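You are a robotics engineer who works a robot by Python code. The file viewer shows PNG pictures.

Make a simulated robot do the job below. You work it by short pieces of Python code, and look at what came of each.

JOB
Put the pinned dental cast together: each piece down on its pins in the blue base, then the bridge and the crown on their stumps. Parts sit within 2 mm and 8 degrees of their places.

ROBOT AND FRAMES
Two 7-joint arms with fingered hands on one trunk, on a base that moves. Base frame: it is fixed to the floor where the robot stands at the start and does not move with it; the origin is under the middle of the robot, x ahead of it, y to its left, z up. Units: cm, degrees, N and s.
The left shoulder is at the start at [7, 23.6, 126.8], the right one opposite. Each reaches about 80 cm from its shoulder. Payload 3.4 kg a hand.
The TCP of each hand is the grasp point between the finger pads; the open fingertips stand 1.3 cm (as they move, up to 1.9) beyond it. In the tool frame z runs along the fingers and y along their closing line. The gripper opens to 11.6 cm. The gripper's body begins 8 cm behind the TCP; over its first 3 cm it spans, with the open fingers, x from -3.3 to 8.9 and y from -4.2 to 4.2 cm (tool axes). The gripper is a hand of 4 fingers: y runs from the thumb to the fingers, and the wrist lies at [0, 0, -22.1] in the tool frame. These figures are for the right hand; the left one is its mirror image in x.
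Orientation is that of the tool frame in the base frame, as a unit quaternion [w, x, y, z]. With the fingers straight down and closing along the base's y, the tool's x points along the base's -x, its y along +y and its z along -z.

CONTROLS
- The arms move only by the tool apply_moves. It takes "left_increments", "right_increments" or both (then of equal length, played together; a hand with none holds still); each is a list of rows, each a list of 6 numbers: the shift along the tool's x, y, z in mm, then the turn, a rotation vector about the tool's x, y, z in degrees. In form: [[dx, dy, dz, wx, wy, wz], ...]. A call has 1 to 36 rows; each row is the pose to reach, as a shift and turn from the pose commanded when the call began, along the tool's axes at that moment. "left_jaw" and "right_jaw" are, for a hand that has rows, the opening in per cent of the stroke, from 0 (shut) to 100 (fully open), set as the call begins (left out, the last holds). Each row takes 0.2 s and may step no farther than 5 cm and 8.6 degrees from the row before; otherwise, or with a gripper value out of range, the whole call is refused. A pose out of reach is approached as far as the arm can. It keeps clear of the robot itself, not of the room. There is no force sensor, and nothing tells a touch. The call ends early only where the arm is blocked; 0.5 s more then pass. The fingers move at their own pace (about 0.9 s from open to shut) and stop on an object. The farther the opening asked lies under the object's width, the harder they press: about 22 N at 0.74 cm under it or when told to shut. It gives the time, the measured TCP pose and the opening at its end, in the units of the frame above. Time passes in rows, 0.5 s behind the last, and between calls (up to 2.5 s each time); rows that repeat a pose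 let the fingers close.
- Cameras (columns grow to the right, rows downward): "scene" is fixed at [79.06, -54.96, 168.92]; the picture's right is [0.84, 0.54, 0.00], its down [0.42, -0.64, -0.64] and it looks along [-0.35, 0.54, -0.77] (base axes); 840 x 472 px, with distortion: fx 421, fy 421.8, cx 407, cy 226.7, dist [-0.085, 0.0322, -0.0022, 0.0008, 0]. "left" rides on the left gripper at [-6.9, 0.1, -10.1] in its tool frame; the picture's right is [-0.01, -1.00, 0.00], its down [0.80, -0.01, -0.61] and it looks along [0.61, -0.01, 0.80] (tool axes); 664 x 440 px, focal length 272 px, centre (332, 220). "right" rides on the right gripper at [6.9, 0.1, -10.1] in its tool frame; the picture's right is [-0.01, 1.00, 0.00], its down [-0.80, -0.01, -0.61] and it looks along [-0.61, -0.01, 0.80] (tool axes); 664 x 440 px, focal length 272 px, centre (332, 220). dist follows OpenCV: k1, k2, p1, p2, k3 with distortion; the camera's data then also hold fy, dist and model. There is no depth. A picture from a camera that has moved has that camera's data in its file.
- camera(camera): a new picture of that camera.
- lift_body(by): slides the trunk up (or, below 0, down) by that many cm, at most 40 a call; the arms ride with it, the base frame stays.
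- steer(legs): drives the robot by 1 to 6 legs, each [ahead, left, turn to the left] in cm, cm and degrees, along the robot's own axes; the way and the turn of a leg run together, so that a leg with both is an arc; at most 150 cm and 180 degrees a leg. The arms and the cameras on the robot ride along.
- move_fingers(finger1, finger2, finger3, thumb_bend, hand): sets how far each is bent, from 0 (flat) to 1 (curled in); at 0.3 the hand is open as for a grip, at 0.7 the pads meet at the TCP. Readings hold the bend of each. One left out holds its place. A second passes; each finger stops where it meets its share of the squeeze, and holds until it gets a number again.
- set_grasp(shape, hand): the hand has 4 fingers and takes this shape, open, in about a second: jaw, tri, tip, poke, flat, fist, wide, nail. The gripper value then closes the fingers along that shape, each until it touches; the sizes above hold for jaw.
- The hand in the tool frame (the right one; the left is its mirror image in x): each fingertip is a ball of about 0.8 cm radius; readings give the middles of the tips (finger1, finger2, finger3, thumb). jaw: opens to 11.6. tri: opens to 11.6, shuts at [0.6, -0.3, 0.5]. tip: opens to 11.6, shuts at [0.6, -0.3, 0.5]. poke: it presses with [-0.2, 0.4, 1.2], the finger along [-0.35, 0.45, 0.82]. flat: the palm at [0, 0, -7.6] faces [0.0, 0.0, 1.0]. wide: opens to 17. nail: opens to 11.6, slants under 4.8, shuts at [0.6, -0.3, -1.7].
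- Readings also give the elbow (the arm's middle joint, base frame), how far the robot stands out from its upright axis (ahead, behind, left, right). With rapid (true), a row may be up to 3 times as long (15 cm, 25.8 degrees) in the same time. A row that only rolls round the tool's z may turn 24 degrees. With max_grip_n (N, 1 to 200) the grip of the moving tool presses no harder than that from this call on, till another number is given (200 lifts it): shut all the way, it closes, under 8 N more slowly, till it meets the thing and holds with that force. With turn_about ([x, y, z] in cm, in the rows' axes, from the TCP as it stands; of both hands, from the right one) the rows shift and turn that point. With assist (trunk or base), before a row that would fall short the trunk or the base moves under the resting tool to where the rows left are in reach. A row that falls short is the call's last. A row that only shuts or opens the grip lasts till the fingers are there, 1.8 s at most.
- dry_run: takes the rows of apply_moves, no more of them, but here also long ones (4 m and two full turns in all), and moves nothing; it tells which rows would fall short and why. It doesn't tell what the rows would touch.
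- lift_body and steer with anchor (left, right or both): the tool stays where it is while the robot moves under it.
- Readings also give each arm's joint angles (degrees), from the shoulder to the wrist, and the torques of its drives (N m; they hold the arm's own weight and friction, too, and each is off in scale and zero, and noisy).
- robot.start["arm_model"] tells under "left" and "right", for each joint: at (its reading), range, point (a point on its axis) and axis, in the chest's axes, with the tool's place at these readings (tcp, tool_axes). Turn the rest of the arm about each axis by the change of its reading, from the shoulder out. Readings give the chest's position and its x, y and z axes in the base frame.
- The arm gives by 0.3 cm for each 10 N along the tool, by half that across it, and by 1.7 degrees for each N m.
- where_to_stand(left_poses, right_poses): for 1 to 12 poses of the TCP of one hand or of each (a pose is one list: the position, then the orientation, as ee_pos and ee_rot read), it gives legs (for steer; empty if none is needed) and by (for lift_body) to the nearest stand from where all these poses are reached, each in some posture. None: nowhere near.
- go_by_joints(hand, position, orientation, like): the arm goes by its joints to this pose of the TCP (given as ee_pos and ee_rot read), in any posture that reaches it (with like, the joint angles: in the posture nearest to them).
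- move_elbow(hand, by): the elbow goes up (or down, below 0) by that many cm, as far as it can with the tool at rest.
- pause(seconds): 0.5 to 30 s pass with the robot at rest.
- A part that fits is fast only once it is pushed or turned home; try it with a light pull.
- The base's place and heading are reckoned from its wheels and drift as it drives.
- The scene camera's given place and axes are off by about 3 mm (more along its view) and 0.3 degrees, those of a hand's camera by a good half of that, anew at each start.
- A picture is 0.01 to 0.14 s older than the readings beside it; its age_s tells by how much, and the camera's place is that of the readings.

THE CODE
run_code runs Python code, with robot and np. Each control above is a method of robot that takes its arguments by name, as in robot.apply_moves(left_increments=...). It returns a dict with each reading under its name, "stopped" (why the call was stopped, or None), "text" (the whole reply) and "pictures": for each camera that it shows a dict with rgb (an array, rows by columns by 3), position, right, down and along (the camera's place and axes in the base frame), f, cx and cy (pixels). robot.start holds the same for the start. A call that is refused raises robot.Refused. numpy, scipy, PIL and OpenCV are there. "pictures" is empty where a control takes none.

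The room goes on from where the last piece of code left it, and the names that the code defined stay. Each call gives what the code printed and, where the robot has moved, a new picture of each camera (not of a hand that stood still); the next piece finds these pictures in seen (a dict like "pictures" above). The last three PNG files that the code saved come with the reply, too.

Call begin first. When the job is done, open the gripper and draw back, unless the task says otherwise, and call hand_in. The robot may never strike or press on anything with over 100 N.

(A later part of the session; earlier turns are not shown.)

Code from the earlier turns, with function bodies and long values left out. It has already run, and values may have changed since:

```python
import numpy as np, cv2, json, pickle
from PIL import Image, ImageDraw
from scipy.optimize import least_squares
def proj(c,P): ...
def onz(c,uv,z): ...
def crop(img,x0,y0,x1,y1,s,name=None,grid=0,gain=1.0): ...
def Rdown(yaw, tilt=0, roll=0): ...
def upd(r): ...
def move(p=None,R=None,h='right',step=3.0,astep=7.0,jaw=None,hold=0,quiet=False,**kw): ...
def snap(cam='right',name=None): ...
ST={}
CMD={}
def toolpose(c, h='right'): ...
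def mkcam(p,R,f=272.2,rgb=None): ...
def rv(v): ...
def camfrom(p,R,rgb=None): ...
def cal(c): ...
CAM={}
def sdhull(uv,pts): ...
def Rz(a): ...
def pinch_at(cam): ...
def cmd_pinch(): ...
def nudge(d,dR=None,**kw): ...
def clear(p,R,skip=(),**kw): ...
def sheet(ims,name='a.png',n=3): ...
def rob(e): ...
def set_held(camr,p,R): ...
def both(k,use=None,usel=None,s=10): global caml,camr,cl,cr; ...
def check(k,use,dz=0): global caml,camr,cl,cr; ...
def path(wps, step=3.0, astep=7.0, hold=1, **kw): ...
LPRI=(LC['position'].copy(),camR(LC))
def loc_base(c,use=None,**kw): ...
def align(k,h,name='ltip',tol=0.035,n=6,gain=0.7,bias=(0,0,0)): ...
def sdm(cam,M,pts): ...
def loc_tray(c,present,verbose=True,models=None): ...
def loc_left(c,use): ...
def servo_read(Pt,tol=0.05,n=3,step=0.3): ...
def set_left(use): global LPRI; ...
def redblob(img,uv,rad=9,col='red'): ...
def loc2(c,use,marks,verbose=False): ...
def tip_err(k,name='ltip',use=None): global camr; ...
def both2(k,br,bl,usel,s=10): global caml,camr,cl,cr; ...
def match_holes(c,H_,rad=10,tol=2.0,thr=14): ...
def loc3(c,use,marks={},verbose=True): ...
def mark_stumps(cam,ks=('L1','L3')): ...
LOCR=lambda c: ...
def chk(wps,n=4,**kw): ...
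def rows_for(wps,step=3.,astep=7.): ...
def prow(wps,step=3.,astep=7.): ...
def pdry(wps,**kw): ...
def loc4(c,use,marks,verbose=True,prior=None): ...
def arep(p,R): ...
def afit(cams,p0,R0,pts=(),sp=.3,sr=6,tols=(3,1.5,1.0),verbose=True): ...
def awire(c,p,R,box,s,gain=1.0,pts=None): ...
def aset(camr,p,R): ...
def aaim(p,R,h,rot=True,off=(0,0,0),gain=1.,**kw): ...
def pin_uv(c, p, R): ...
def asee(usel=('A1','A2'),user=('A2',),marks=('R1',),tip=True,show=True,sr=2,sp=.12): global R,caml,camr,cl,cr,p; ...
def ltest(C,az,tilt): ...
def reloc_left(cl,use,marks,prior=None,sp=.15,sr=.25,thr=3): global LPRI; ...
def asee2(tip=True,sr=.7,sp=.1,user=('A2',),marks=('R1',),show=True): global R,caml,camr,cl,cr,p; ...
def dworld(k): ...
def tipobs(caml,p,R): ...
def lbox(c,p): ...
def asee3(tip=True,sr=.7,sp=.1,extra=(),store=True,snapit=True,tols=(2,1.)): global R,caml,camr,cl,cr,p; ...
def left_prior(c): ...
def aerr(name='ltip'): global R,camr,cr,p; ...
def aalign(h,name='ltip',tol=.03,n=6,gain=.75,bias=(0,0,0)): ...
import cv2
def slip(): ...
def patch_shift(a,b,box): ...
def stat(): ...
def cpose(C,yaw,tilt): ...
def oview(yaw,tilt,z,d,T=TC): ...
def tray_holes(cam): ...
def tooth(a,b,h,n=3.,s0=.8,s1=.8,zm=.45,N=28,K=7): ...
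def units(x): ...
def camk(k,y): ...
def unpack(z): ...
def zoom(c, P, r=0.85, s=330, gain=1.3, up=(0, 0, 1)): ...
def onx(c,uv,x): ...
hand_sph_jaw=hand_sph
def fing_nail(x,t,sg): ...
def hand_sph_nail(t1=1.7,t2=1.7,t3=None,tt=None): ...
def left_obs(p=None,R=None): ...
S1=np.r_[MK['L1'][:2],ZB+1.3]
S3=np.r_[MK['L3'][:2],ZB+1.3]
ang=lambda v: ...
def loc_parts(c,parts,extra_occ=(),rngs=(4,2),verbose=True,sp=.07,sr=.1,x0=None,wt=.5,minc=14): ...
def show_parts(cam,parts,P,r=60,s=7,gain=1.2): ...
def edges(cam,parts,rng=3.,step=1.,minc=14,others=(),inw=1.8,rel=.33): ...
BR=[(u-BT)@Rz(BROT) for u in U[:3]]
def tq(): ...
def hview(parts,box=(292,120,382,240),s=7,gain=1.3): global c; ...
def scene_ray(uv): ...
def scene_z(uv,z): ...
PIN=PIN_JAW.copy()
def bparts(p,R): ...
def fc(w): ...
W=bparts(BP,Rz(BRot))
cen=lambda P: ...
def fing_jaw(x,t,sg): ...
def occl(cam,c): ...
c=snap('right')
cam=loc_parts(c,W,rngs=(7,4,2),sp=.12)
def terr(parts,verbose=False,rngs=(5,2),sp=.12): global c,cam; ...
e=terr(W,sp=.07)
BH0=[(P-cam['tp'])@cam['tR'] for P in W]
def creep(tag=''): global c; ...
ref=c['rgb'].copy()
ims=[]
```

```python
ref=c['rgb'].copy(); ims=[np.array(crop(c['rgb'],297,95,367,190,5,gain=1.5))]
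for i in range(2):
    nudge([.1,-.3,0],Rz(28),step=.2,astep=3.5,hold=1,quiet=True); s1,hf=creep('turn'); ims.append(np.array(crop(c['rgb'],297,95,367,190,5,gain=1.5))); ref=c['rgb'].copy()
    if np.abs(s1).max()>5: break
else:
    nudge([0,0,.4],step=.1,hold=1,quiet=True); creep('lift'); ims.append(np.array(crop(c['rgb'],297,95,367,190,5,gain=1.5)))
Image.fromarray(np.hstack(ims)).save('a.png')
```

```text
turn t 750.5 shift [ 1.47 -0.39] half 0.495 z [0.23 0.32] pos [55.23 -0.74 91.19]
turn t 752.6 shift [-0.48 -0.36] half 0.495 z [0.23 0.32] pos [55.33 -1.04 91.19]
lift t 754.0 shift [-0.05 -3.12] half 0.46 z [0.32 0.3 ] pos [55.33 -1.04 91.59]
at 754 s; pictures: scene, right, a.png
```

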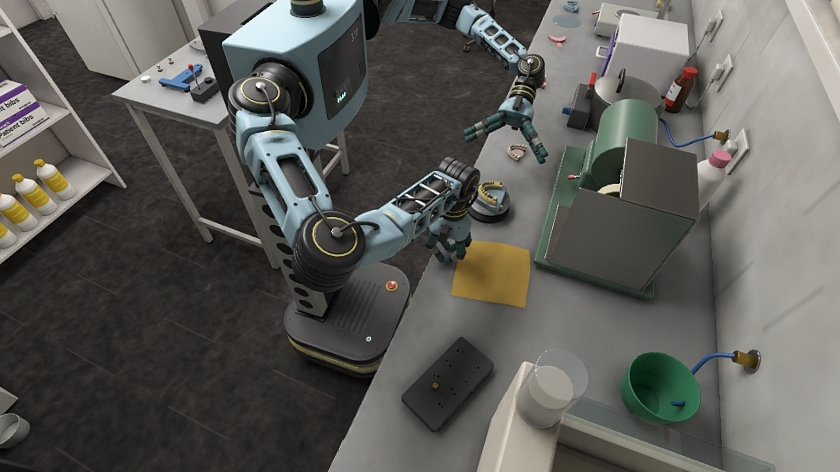

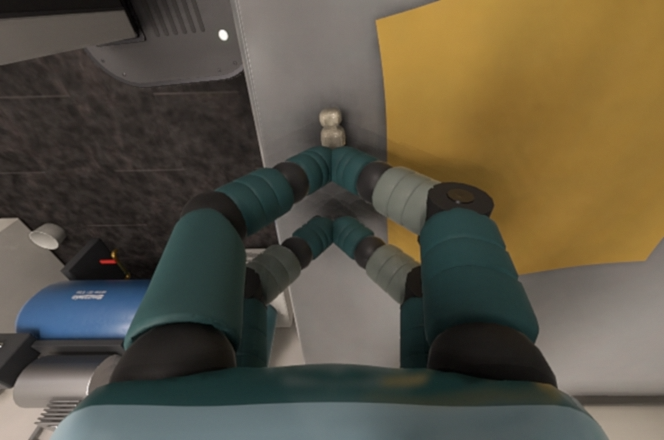

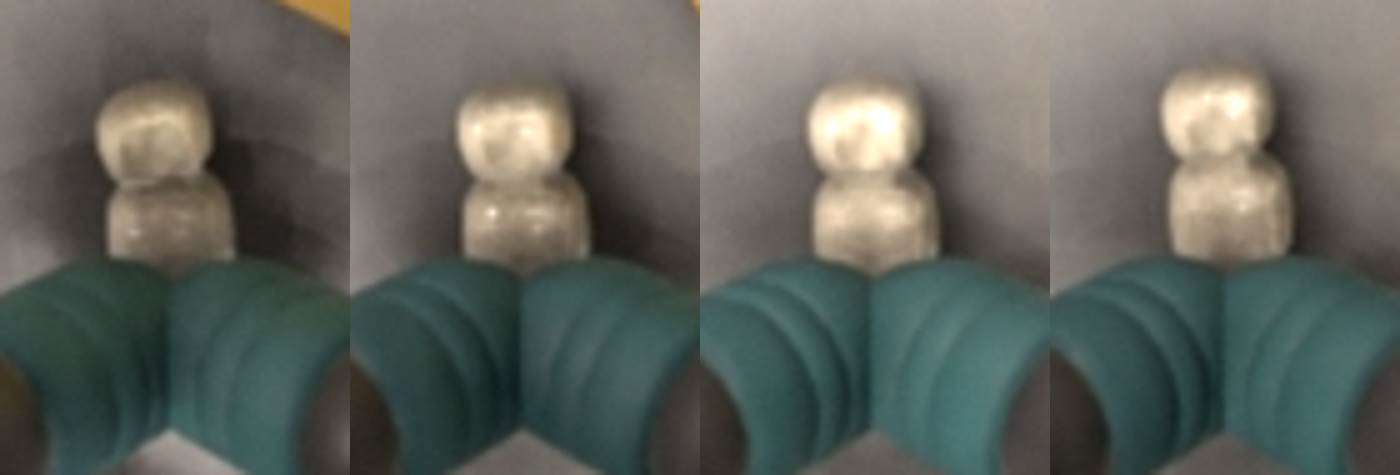

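```python
P0=cmd_pinch(); R0_=CMD['right'][1].copy(); print(P0)
nudge([0,0,4],step=.6,hold=2,quiet=True); CAM['g0']=snap('right')
Pv=np.array([56.3,18.5,103.8])
wps=[(cmd_pinch(),R0_),(np.array([58,-1,102.]),Rdown(-50,0)),(np.array([58,3,104.]),Rdown(25,0)),(np.array([57,9,104.]),Rdown(98,0)),(Pv-[0,0,2.3],Rdown(98,0))]
chk(wps,t1=2,t2=2)
hand_sph=hand_sph_nail; R=Rdown(98,0); print(clear(Pv-R@np.array([1.88,0,-1.82]),R,t1=3,t2=3)); hand_sph=hand_sph_jaw
print(clear(Pv-[0,0,2.3]-R@PIN,R,t1=6.6,t2=6.6))
```

```text
[55.33  -1.043 91.587]
[56.2 -1.  97.7] {}
[57.1 -1.  99.9] {}
[ 58.  -1. 102.] {}
[ 58.    0.3 102.7] {}
[ 58.    1.7 103.3] {}
[ 58.   3. 104.] {}
[ 57.7   5.  104. ] {}
[ 57.3   7.  104. ] {}
[ 57.   9. 104.] {}
[ 56.8  12.2 103.2] {}
[ 56.5  15.3 102.3] {}
[ 56.3  18.5 101.5] {'left': 1.95}
{'left': -0.79}
{'left': 0.56}
at 756 s; pictures: scene, right
```

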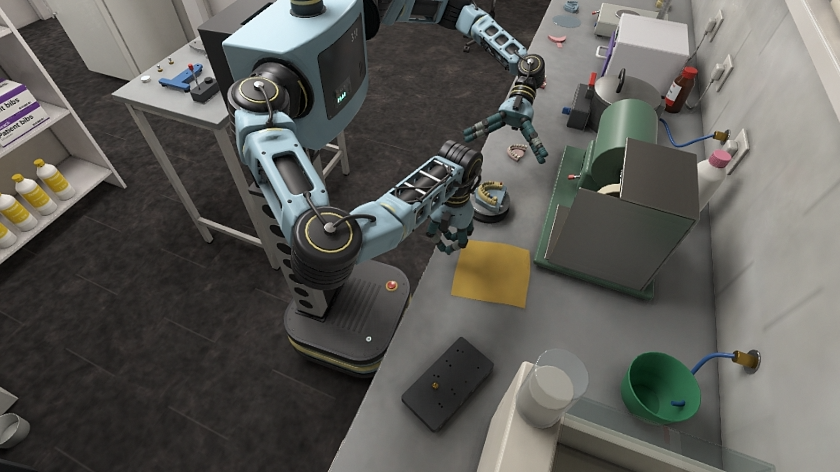

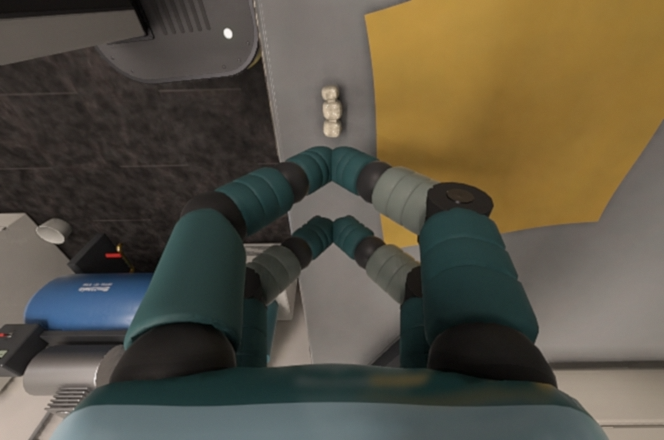

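```python
hand_sph=hand_sph_nail; R=Rdown(98,0)
for y in(15.5,14.5,13.5):
    Pv=np.array([54+(34.5-y)*np.tan(np.radians(8)),y,102.8]); print(Pv,clear(Pv-R@np.array([1.88,0,-1.82]),R,t1=1.7,t2=1.7))
hand_sph=hand_sph_jaw
```

```text
[ 56.67  15.5  102.8 ] {'left': 2.27}
[ 56.811  14.5   102.8  ] {}
[ 56.951  13.5   102.8  ] {}
at 756 s; pictures: none, as the robot has not moved
```

```python
path(wps[1:3],hold=0)
move(jaw=30,hold=2,quiet=True,max_grip_n=200); upd(robot.set_grasp(shape='nail',hand='right')); move(jaw=16,hold=4,quiet=True)
hand_sph=hand_sph_nail; PIN=np.array([1.88,0,-1.82]); FING=fing_nail
path([(np.array([57,7,105.]),Rdown(98,0)),(np.array([56.74,15,102.8]),Rdown(98,0))],hold=2)
ims=[]
for j in(16,3):
    move(jaw=j,hold=4,quiet=True); c=snap('right'); cl=snap('left'); caml=mkcam(*LPRI,272.2,cl['rgb']); ct_=cal(c); print(c['right_tips'].tolist())
    g=np.linspace(-3.5,3.5,700); gz=np.linspace(-3.6,-.1,350); Q=np.stack([np.full((350,700),-1.9),np.tile(g,(350,1)),np.tile(gz[:,None],(1,700))],-1).reshape(-1,3)@ct_['tR'].T+ct_['tp']
    uv=proj(caml,Q).reshape(350,700,2).astype(np.float32); im=np.clip(cv2.remap(np.ascontiguousarray(cl['rgb']),uv[...,0],uv[...,1],cv2.INTER_CUBIC)*1.7,0,255).astype(np.uint8); im=cv2.resize(im,None,fx=2,fy=2,interpolation=cv2.INTER_CUBIC)
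    for t in c['right_tips'][[1,2]]: cv2.circle(im,(int((t[1]+3.5)*200),int((t[2]+3.6)*200)),160,(255,255,0),1); cv2.circle(im,(int((t[1]+3.5)*200),int((t[2]+3.6)*200)),3,(255,255,0),-1)
    for y_ in np.arange(-3,3.1,.5): cv2.line(im,(int((y_+3.5)*200),680),(int((y_+3.5)*200),700),(255,0,0),1)
    for z_ in np.arange(-3.5,0,.5): cv2.line(im,(0,int((z_+3.6)*200)),(20,int((z_+3.6)*200)),(255,0,0),1)
    ims.append(im)
Image.fromarray(np.vstack(ims)).save('a.png')
```

```text
t 759.8 err [-0.03  0.1  -0.06] w 0.0 [84.7, 33.4, -86.4, 102.9, 85.7, -91.6, -32.0]
t 768.2 err [-0.15  0.25 -0.2 ] w 1.88 [82.4, 6.6, -90.5, 81.8, 82.5, -87.7, -99.0]
[[1.9, 1.69, -1.79], [-1.98, 1.78, -1.85], [-1.9, -1.73, -1.72], [1.92, -1.74, -1.82]]
[[1.92, 1.09, -1.83], [-1.98, 1.0, -1.73], [-1.88, -1.08, -1.69], [1.93, -0.96, -1.7]]
at 771 s; pictures: scene, right, a.png
```

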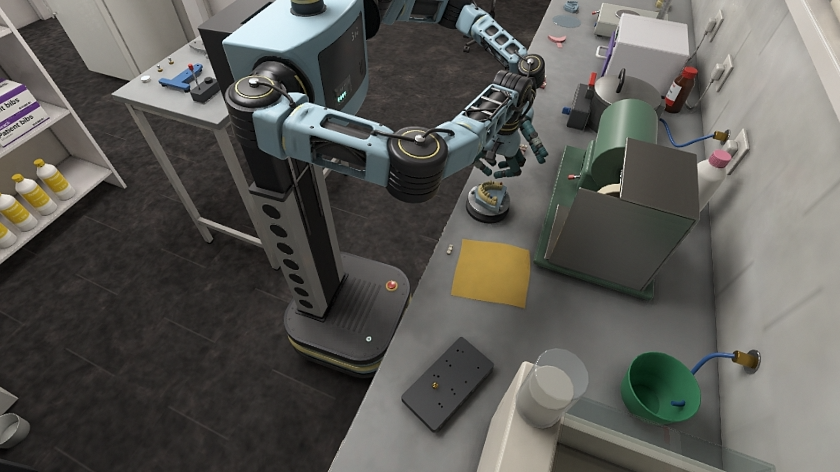

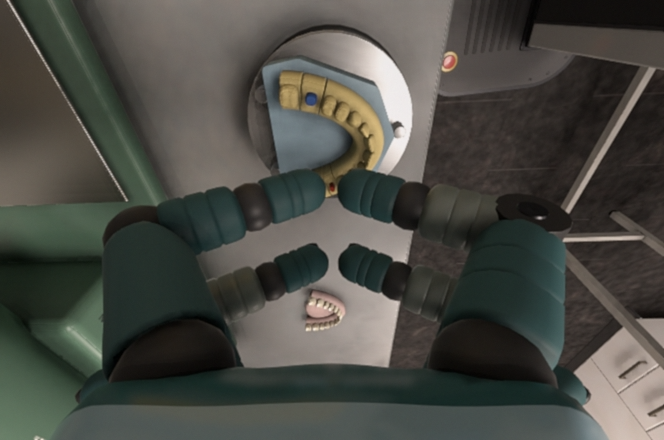

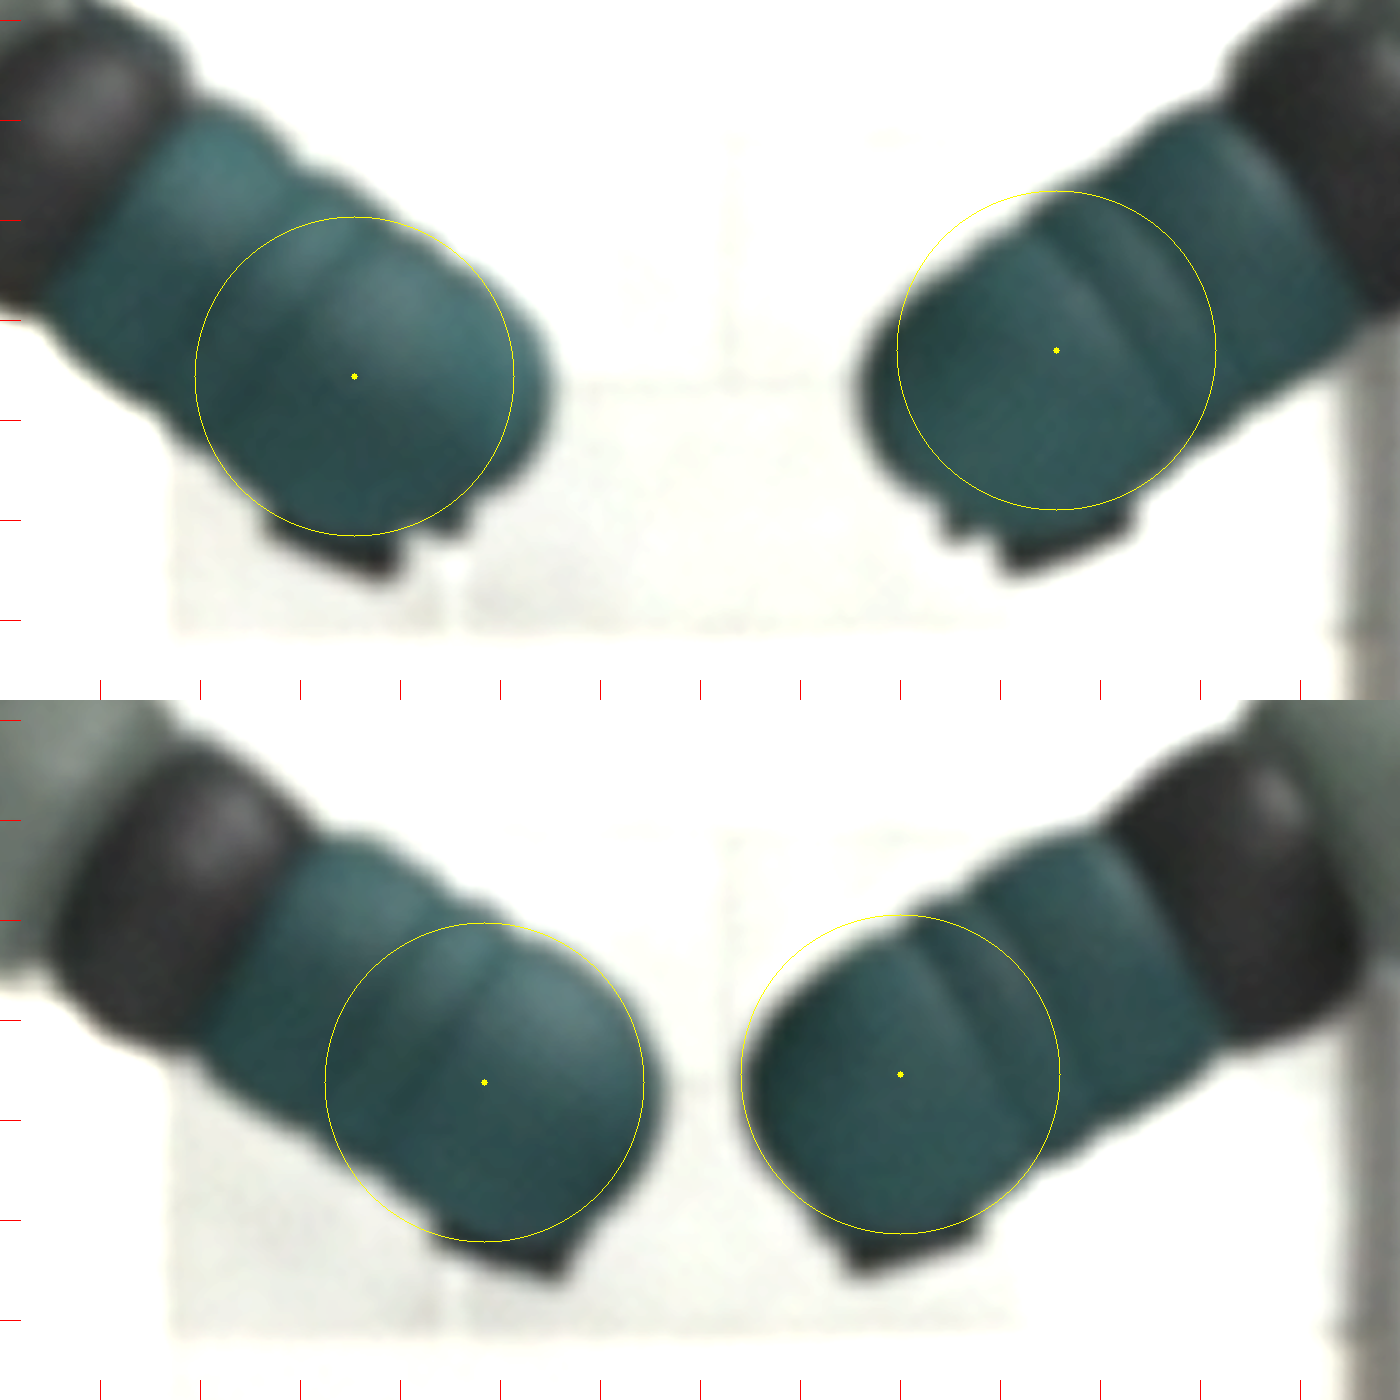

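```python
move(jaw=16,hold=3,quiet=True)
path([(np.array([57,7,105.]),Rdown(98,0)),(np.array([58,3,104.]),Rdown(25,0))],hold=0)
path([(np.array([56,-1,98.]),Rdown(-20,-15)),(np.array([55.9,-1.2,94.]),Rdown(-20,-25))],hold=2); CAM['g1']=snap('right')
path([(np.array([55.3,-.8,93.6]),Rdown(-80,-2))],hold=2); CAM['g2']=snap('right')
def fit_flat(keys,model,p0,rot0,zs=.15,rngs=(7,4,2),occ=True):
    w=np.r_[p0,rot0,np.zeros(6*len(keys))]; TPk=[toolpose(CAM[k]) for k in keys]
    fc=lambda w:[camfrom(TPk[i][0]+w[4+6*i:7+6*i],rv(w[7+6*i:10+6*i])@TPk[i][1],CAM[k]['rgb']) for i,k in enumerate(keys)]
    mk=lambda w:[P@Rz(w[3]).T+w[:3] for P in model]
    for rng in rngs:
        W=mk(w); E=[[edges(c_,[P],rng,1.,others=W[:i]+W[i+1:]+(occl(c_,CAM[k]) if occ else [])) for i,P in enumerate(W)] for k,c_ in zip(keys,fc(w))]
        def f(w):
            W=mk(w); y=w[4:].reshape(-1,6)
            return np.concatenate([.5*rob(sdhull(proj(c_,P),e)[0]/.35) for c_,Ec in zip(fc(w),E) for P,e in zip(W,Ec) if len(e)]+[(y[:,:3]/.07).ravel(),(y[:,3:]/.1).ravel(),[(w[2]-p0[2])/zs]])
        s=least_squares(f,w,x_scale=.1,max_nfev=20); w=s.x
    print(w[:4].round(3),round(s.cost),len(s.fun),w[4:].reshape(-1,6)[:,:3].round(2).tolist())
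    sheet([np.array(show_parts(c_,mk(w),w[:3],r=58,s=4)) for c_ in fc(w)],'a.png',3)
    return w[:3].copy(),w[3],mk(w)
c0=cal(CAM['g0']); q3=onz(c0,np.array([332,129.5]),90.3); q1=onz(c0,np.array([331,92.]),90.2); print(q1,q3)
BP,BRot,W=fit_flat(['g0','g1','g2'],BR,np.r_[(q1[:2]+q3[:2])/2,89.8],ang(q3-q1)-ang(S3-S1),occ=False)
```

```text
t 775.9 err [-0.01 -0.06 -0.03] w 1.82 [82.6, 33.6, -88.2, 102.5, 83.5, -89.0, -32.6]
t 778.2 err [0.01 0.2  0.02] w 1.82 [73.4, 37.8, -101.9, 119.3, 45.5, -90.6, 31.2]
t 780.8 err [-0.06 -0.03  0.  ] w 1.82 [61.2, 44.6, -84.3, 113.4, 64.6, -86.4, 72.6]
[55.048  0.472 90.2  ] [55.402 -1.524 90.3  ]
[  55.267   -0.606   89.701 -103.264] 70 429 [[0.07, -0.03, 0.09], [-0.15, -0.05, -0.0], [0.08, 0.07, -0.07]]
at 781 s; pictures: scene, right, a.png
```

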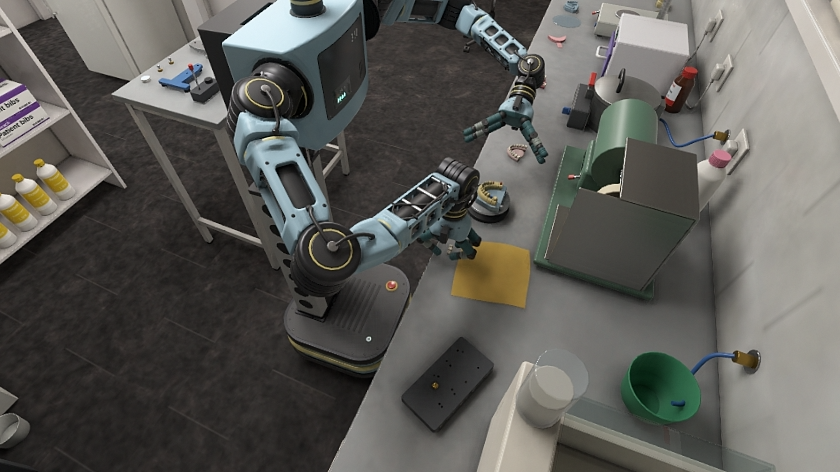

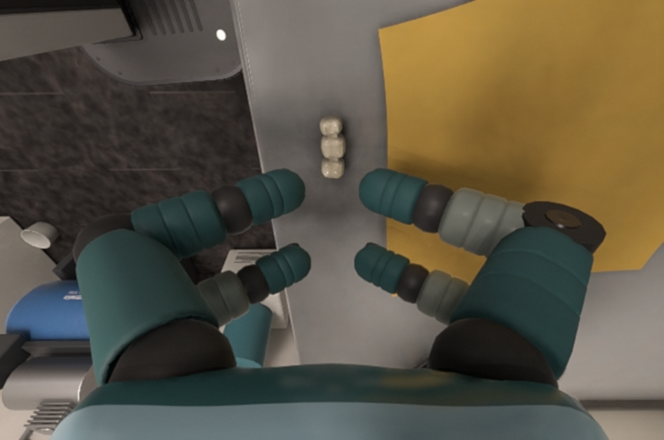

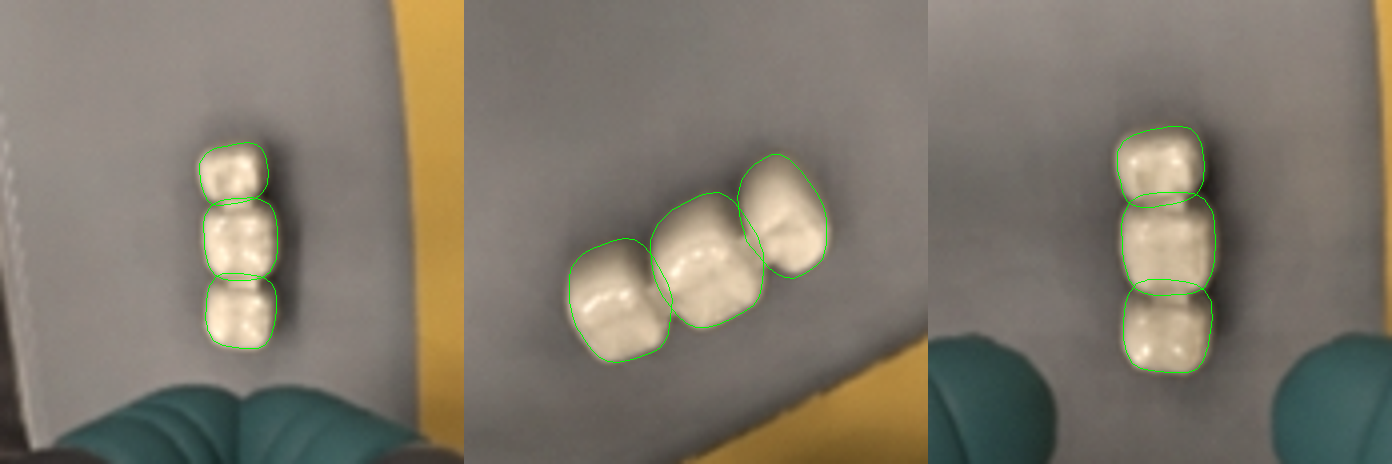

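```python
b3,b2,b1=[cen(P) for P in W]; YT=ang(b3-b1); TL=-2; PT=b2+[0,0,1.0]+.04*(b3-b2)
path([(PT+[0,0,1.5],Rdown(YT,TL))],hold=2,step=.7); e=terr(W,True,sp=.07); print(e.round(2),(pinch_at(cal(c))-PT).round(2))
nudge([-e[0],-e[1],-.9],step=.3,hold=2,quiet=True); e=terr(W,True,sp=.07); t0=c['right_tips'].copy(); print(e.round(2),(pinch_at(cal(c))-PT).round(2),t0.tolist())
for i in range(8):
    nudge([-.4*e[0],-.4*e[1],-.11],step=.13,hold=2,quiet=True); e=terr(W,sp=.07); dt=c['right_tips']-t0
    print(e.round(2),'cmd',(cmd_pinch()-PT).round(2),'read',(pinch_at(cal(c))-PT).round(2),'dtips',dt[:,1:].round(2).tolist(),tq()[:4])
    if np.abs(dt[[0,3],2]).min()>.05 or (cmd_pinch()-PT)[2]<-.15: break
show_parts(cam,W,b2,r=75,s=6).save('a.png')
```

```text
t 781.8 err [-0.14  0.18  0.  ] w 1.82 [61.5, 43.4, -86.5, 111.3, 64.1, -84.3, 71.2]
loc [59, 44, 33] [ 0.07 -0.03 -0.13 -0.01 -0.   -0.04] rms 0.45
[0.01 0.12 1.48] [-0.07  0.16  1.61]
loc [64, 47, 36] [ 0.02 -0.08 -0.18 -0.01 -0.01 -0.03] rms 0.51
[ 0.04 -0.13  0.49] [ 0.03 -0.05  0.67] [[2.0, 1.72, -1.82], [-1.8, 1.7, -1.7], [-1.87, -1.73, -1.72], [1.81, -1.66, -1.67]]
[ 0.   -0.05  0.32] cmd [-0.02 -0.07  0.49] read [-0.01 -0.04  0.47] dtips [[0.0, 0.0], [0.0, 0.0], [0.0, 0.0], [0.0, 0.0]] [9.21 0.46 5.5  2.16]
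[-0.09 -0.1   0.26] cmd [-0.02 -0.05  0.38] read [-0.19 -0.07  0.45] dtips [[0.0, 0.0], [0.0, 0.0], [0.0, 0.0], [0.0, 0.0]] [9.12 0.14 5.46 2.04]
[-0.04  0.08  0.18] cmd [ 0.01 -0.01  0.27] read [-0.11  0.05  0.37] dtips [[0.0, 0.0], [0.0, 0.0], [0.0, 0.0], [0.0, 0.0]] [8.74 0.33 5.3  1.74]
[-0.03  0.07  0.15] cmd [ 0.03 -0.04  0.16] read [-0.09  0.04  0.34] dtips [[0.0, 0.0], [0.0, 0.0], [0.0, 0.0], [-0.07, -0.13]] [8.62 1.8  4.79 1.17]
[0.01 0.05 0.13] cmd [ 0.04 -0.07  0.05] read [-0.06  0.02  0.29] dtips [[0.0, 0.0], [0.0, 0.0], [0.0, 0.0], [-0.07, -0.13]] [7.5  1.89 3.97 0.99]
[0.04 0.05 0.11] cmd [ 0.03 -0.09 -0.06] read [0.02 0.04 0.27] dtips [[0.0, 0.0], [0.0, 0.0], [0.0, 0.0], [-0.1, -0.11]] [7.45 1.93 3.43 0.81]
[-0.04  0.02  0.11] cmd [ 0.02 -0.11 -0.17] read [-0.09  0.02  0.35] dtips [[0.0, 0.0], [0.0, 0.0], [0.0, 0.0], [-0.02, -0.11]] [ 6.95  1.02  2.75 -0.02]
at 788 s; pictures: scene, right, a.png
```

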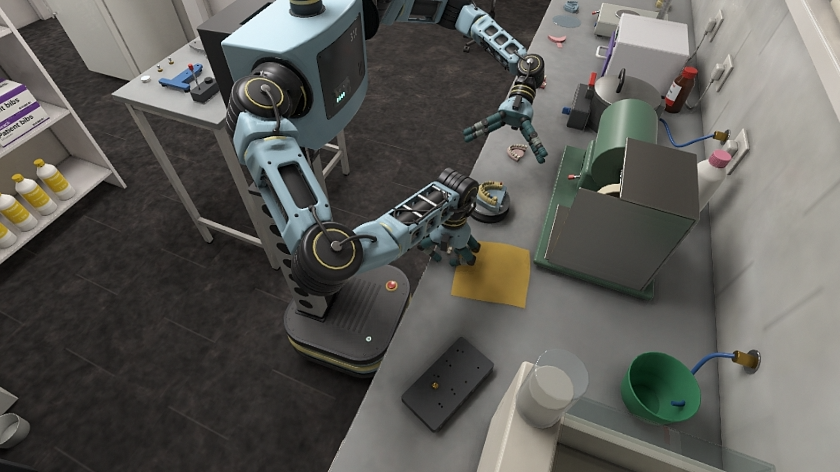

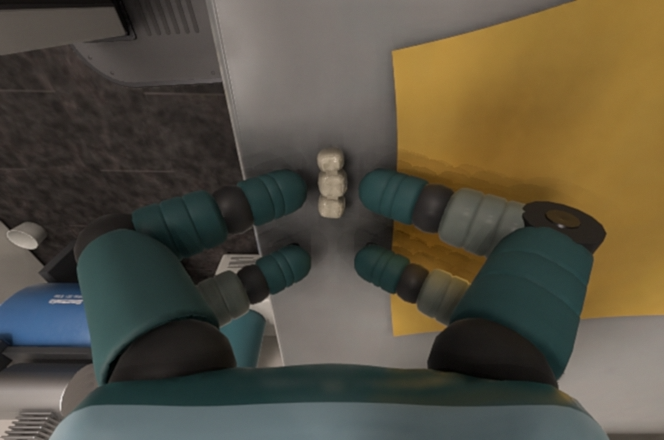

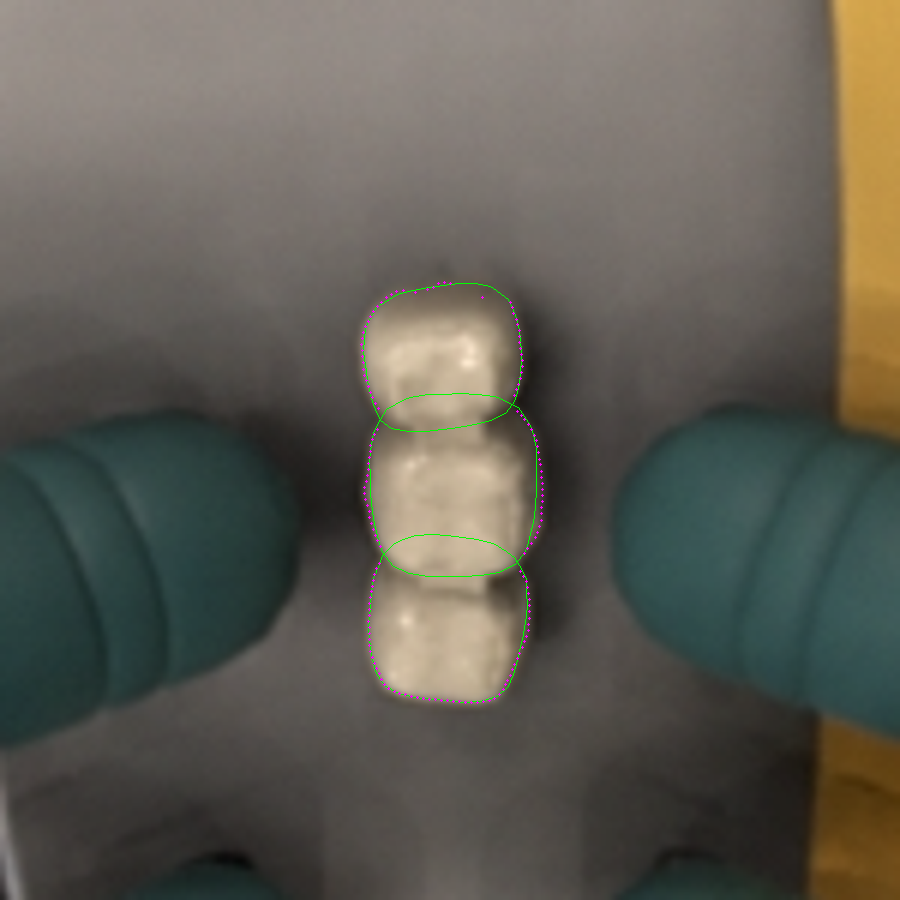

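```python
nudge([0,0,.55-(cmd_pinch()-PT)[2]],step=.2,hold=2,quiet=True); e=terr(W,sp=.07); print(e.round(2),(pinch_at(cal(c))-PT).round(2))
for i in range(3):
    d=e-[0,0,.39]
    if np.abs(d).max()<.055: break
    nudge(-.7*d,step=.1,hold=2,quiet=True); e=terr(W,sp=.07); print(e.round(2),(pinch_at(cal(c))-PT).round(2))
BH0=[(P-cam['tp'])@cam['tR'] for P in W]; pB0=(BP-cam['tp'])@cam['tR']; RB0=cam['tR'].T@Rz(BRot)
move(jaw=0,hold=7,max_grip_n=5)
hview(BH0,(292,130,372,230),8,1.5).save('a.png'); ref=c['rgb'].copy(); print(tq())
```

```text
[ 0.03 -0.09  0.42] [-0.09 -0.04  0.59]
[-0.02 -0.    0.36] [-0.06  0.01  0.5 ]
right t 793.4 at [55.59 -2.44 89.4 ] err [-0.1   0.07 -0.08] rot err [ 0.11  0.13 -0.03] w 0.03
t 793.4 w 0.03 [[1.85, 1.02, -1.86], [-2.01, 0.72, -1.87], [-1.89, -0.59, -1.89], [1.95, -0.79, -1.75]]
[ 9.43  0.87  5.13  2.09 -0.03  0.02  0.02]
at 793 s; pictures: scene, right, a.png
```

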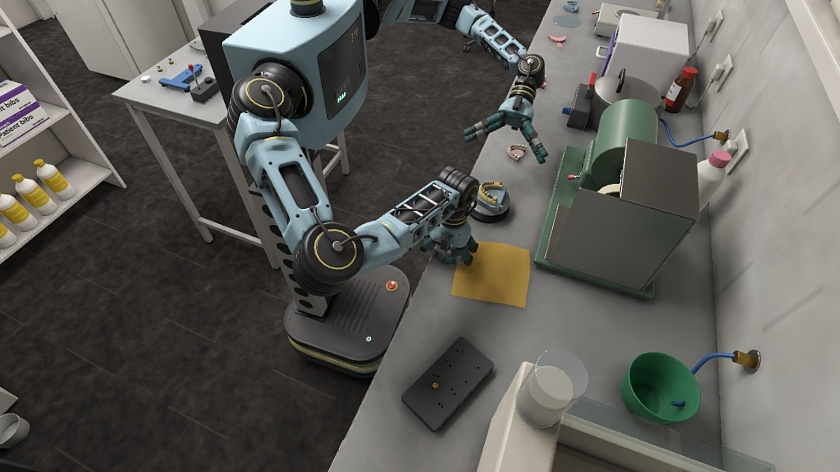

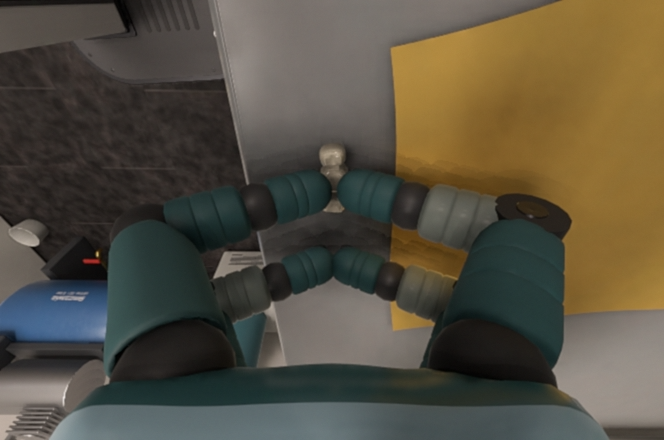

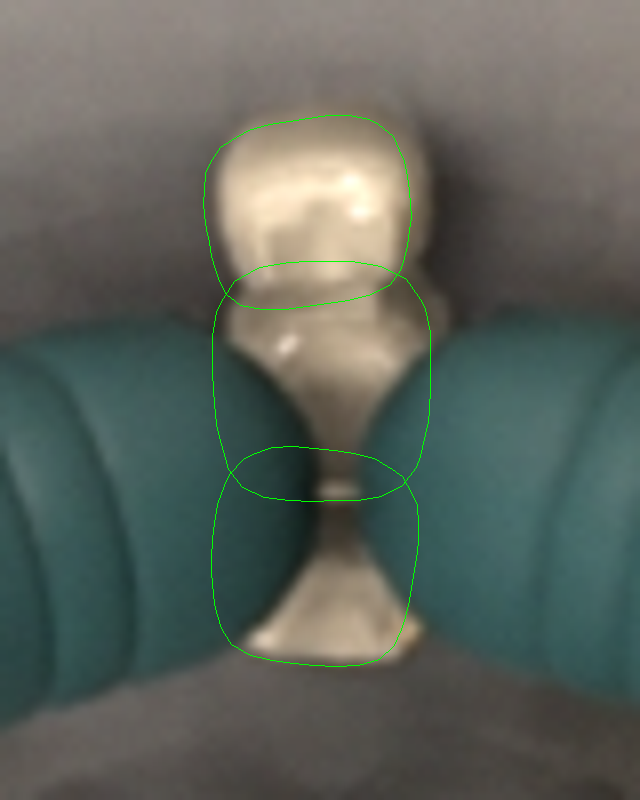

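```python
def creep(tag=''):
    global c
    c=snap('right'); s1=patch_shift(ref,c['rgb'],(323,146,343,172)); t=c['right_tips']; print(tag,'t',round(ST['time'],1),'shift',s1.round(2),'half',round((t[0,1]-t[3,1])/2,3),'z',t[[0,3],2],'pos',cmd_pinch().round(2)); return s1,(t[0,1]-t[3,1])/2
cv=lambda: np.array(crop(c['rgb'],308,130,358,222,7,gain=1.4))
ims=[cv()]
for i in range(2):
    nudge([0,0,.3],step=.1,hold=1,quiet=True); creep('lift'); ims.append(cv())
Image.fromarray(np.hstack(ims)).save('a.png')
```

```text
lift t 794.9 shift [-1.28 -4.83] half 0.835 z [-1.76 -1.75] pos [55.31 -0.61 91.53]
lift t 796.4 shift [-1.03 -8.  ] half 0.63 z [-1.81 -1.81] pos [55.31 -0.61 91.83]
at 796 s; pictures: scene, right, a.png
```

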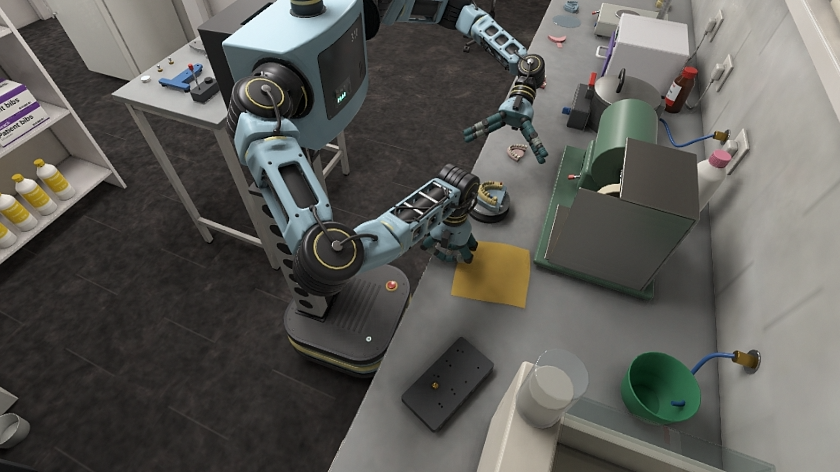

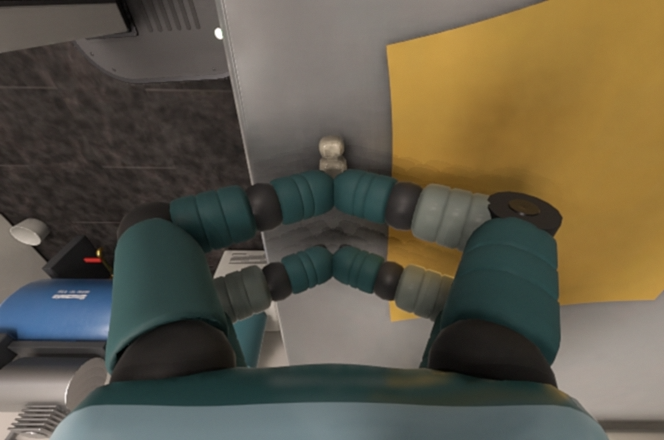

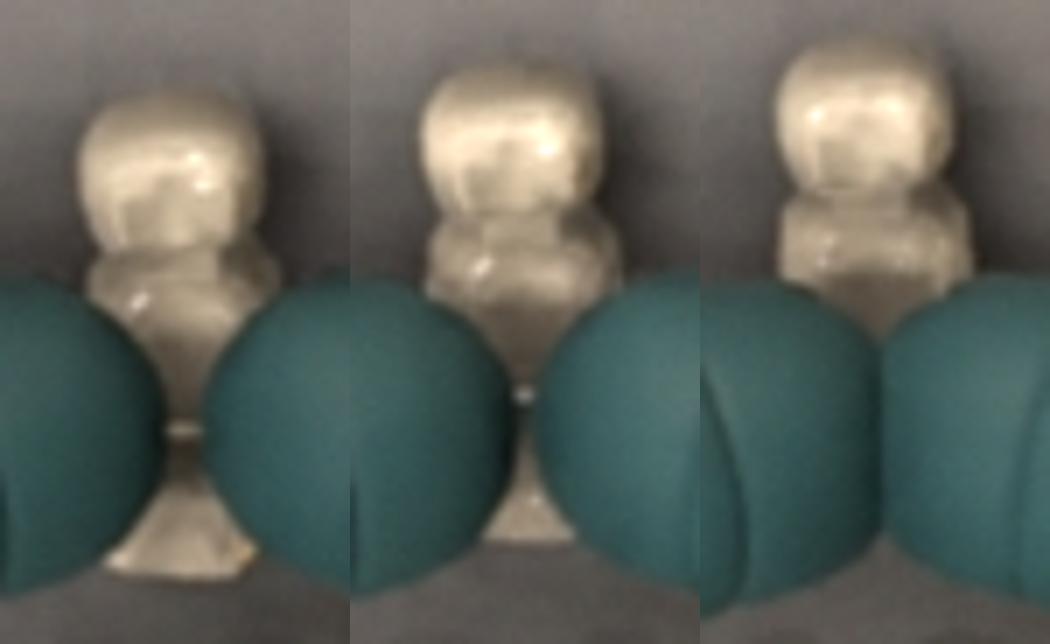

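```python
move(jaw=16,hold=5,quiet=True,max_grip_n=200)
c=snap('right'); CAM['g3']=c
def refit_flat(c,model,p0,rot0,rngs=(6,3,2)):
    # part pose on its known level, seen from the hand camera at its read pose
    cam=cal(c); w=np.r_[p0[:2],rot0]; mk=lambda w:[P@Rz(w[2]).T+[w[0],w[1],p0[2]] for P in model]; oc=occl(cam,c)
    for rng in rngs:
        W=mk(w); E=[edges(cam,[P],rng,1.,others=W[:i]+W[i+1:]+oc) for i,P in enumerate(W)]
        s=least_squares(lambda w:np.concatenate([.5*rob(sdhull(proj(cam,P),e)[0]/.35) for P,e in zip(mk(w),E) if len(e)]),w,x_scale=.1,max_nfev=15); w=s.x
    cam['E']=np.vstack(E); return np.r_[w[:2],p0[2]],w[2],mk(w),cam
BP,BRot,W,cam=refit_flat(c,BR,np.r_[BP[:2],89.85],BRot); print(BP,BRot)
show_parts(cam,W,BP,r=60,s=6).save('a.png')
```

```text
[55.271 -0.495 89.85 ] -104.61094840313739
at 798 s; pictures: scene, right, a.png
```

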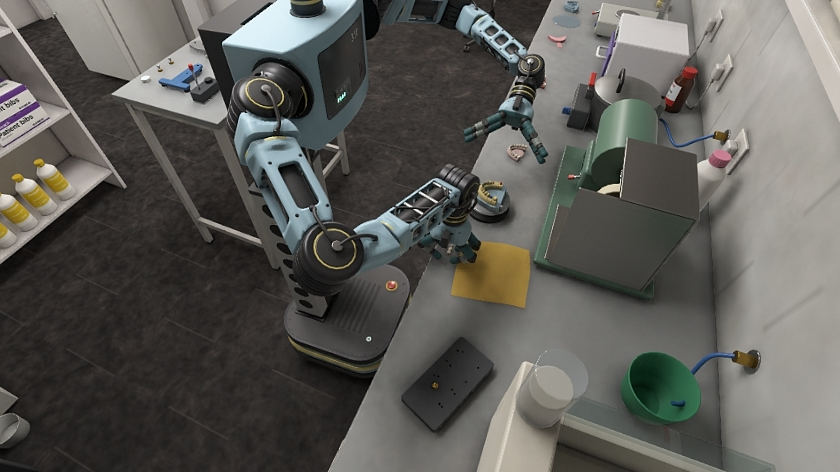

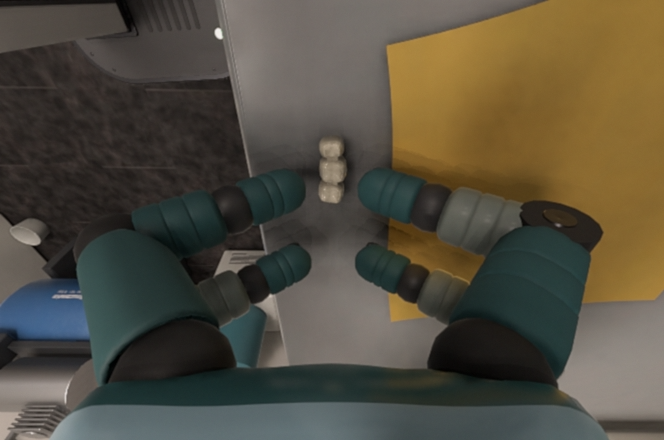

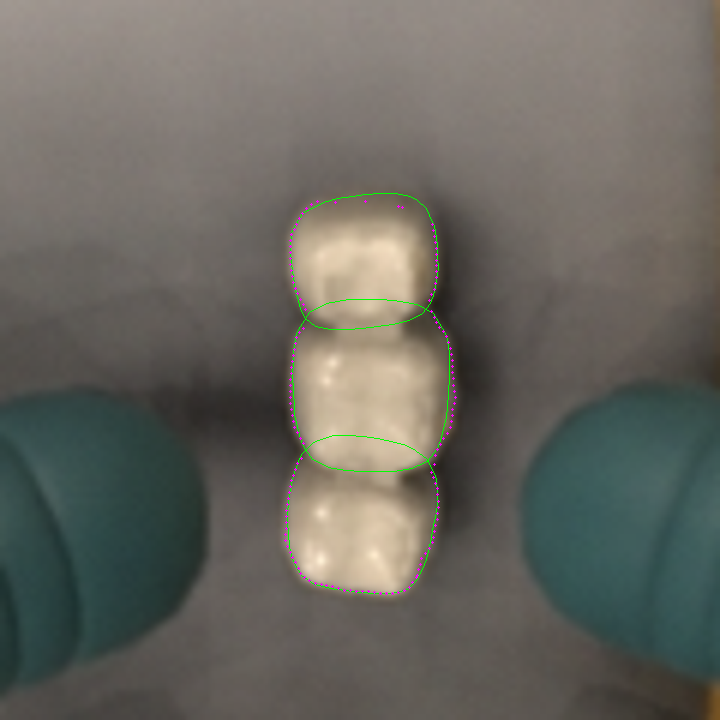

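```python
b3,b2,b1=[cen(P) for P in W]; YT=ang(b3-b1)-2; PT=b2+.45*(b3-b2)+[0,0,1.0]
e=pinch_at(cam)-PT; print(e); Rn=Rdown(YT,TL); nudge([-e[0],-e[1],91.15-cmd_pinch()[2]],Rn@CMD['right'][1].T,step=.25,hold=2,quiet=True)
e=terr(W,sp=.07); print(e.round(2))
nudge([-.7*e[0],-.7*e[1],90.76-cmd_pinch()[2]],step=.13,hold=2,quiet=True); e=terr(W,sp=.07); print(e.round(2),c['right_tips'].tolist(),tq()[:4])
BH0=[(P-cam['tp'])@cam['tR'] for P in W]
move(jaw=0,hold=7,max_grip_n=5); c=snap('right'); ref=c['rgb'].copy()
def creep(tag=''):
    global c
    c=snap('right'); s1=patch_shift(ref,c['rgb'],(322,138,341,166)); t=c['right_tips']; print(tag,'t',round(ST['time'],1),'shift',s1.round(2),'half',round((t[0,1]-t[3,1])/2,3),'z',t[[0,3],2],'pos',cmd_pinch().round(2)); return s1,(t[0,1]-t[3,1])/2
cv=lambda: np.array(crop(c['rgb'],308,120,358,222,7,gain=1.4))
creep('shut'); ims=[cv()]
for i in range(2):
    nudge([0,0,.33],step=.11,hold=1,quiet=True); creep('lift'); ims.append(cv())
Image.fromarray(np.hstack(ims)).save('a.png')
```

```text
[-0.084  0.374  1.028]
[ 0.1  -0.05  0.2 ]
[ 0.03 -0.08  0.05] [[1.97, 1.69, -1.84], [-1.95, 1.67, -1.67], [-1.9, -1.72, -1.7], [1.97, -1.73, -1.8]] [7.06 1.44 3.42 2.07]
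right t 802.7 at [55.47 -2.8  89.23] err [-0.13  0.07  0.22] rot err [ 0.04  0.14 -0.26] w 0.2
shut t 802.7 shift [ 0.02 -0.05] half 0.92 z [-1.86 -1.79] pos [55.32 -0.95 90.76]
lift t 803.7 shift [-0.65 -1.6 ] half 0.92 z [-1.86 -1.79] pos [55.32 -0.95 91.09]
lift t 804.7 shift [-0.71 -1.98] half 0.92 z [-1.86 -1.79] pos [55.32 -0.95 91.42]
at 805 s; pictures: scene, right, a.png
```

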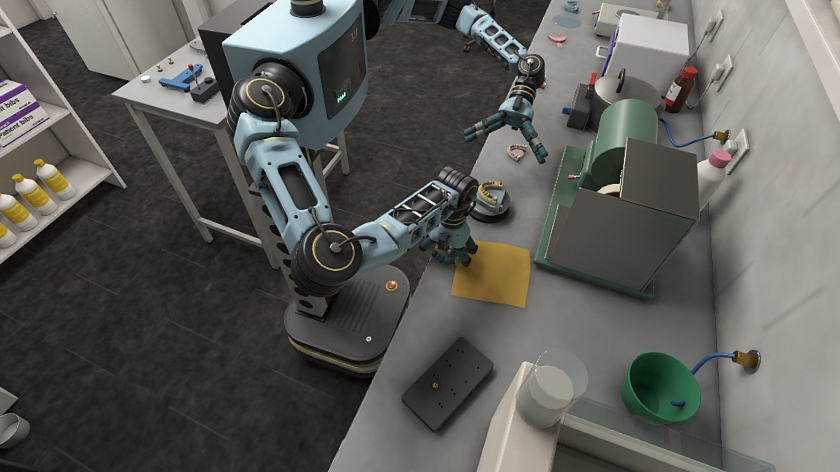

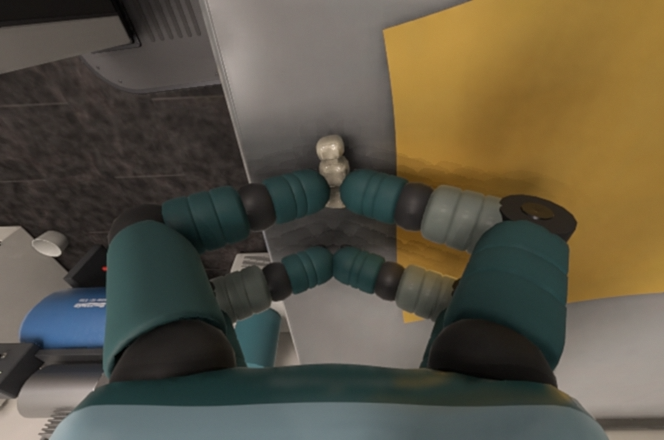

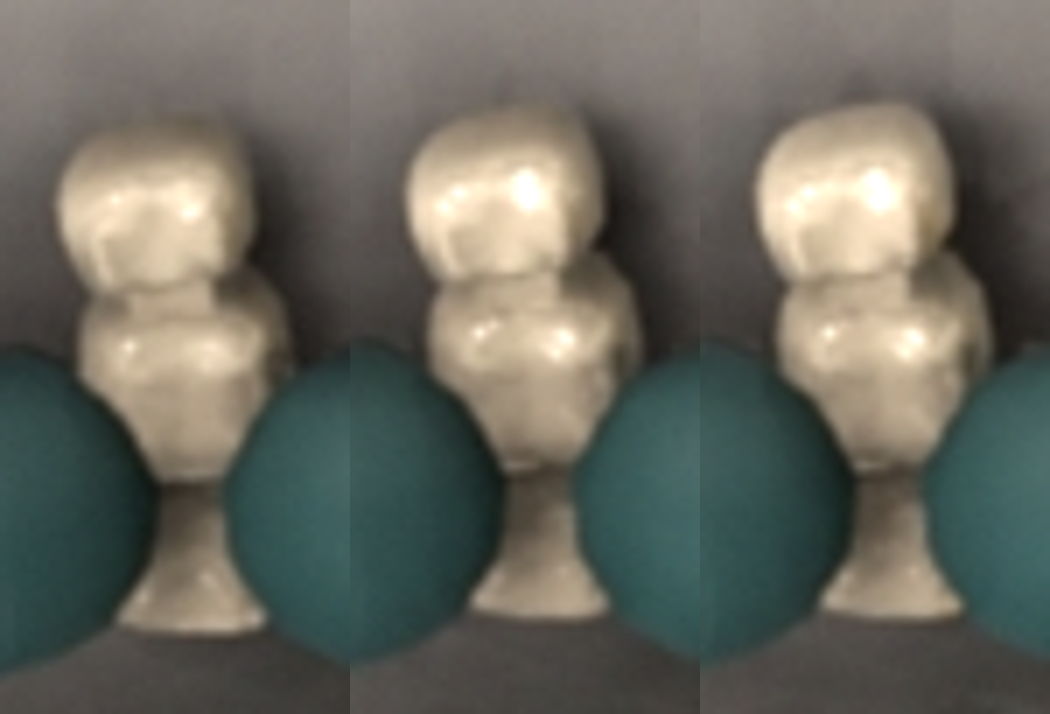

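```python
ref=c['rgb'].copy(); ims=[cv()]
d=np.array([np.cos(np.radians(-72)),np.sin(np.radians(-72)),0])
for i,(L,st) in enumerate(((2.5,.3),(2.5,.3),(3.5,.7),(3.5,.7))):
    nudge(d*L,step=st,hold=1,quiet=True); s1,hf=creep('hop'); ims.append(cv())
    if np.abs(s1).max()>2.5: break
Image.fromarray(np.hstack(ims)).resize((280*len(ims),571)).save('a.png')
```

```text
hop t 806.9 shift [-0.05 -0.24] half 0.92 z [-1.86 -1.79] pos [56.1  -3.32 91.42]
hop t 809.0 shift [ 0.63 -0.49] half 0.92 z [-1.86 -1.79] pos [56.87 -5.7  91.42]
hop t 810.6 shift [ 0.61 -0.48] half 0.92 z [-1.86 -1.79] pos [57.95 -9.03 91.42]
hop t 812.1 shift [ 0.64 -0.59] half 0.92 z [-1.86 -1.79] pos [ 59.03 -12.36  91.42]
at 812 s; pictures: scene, right, a.png
```

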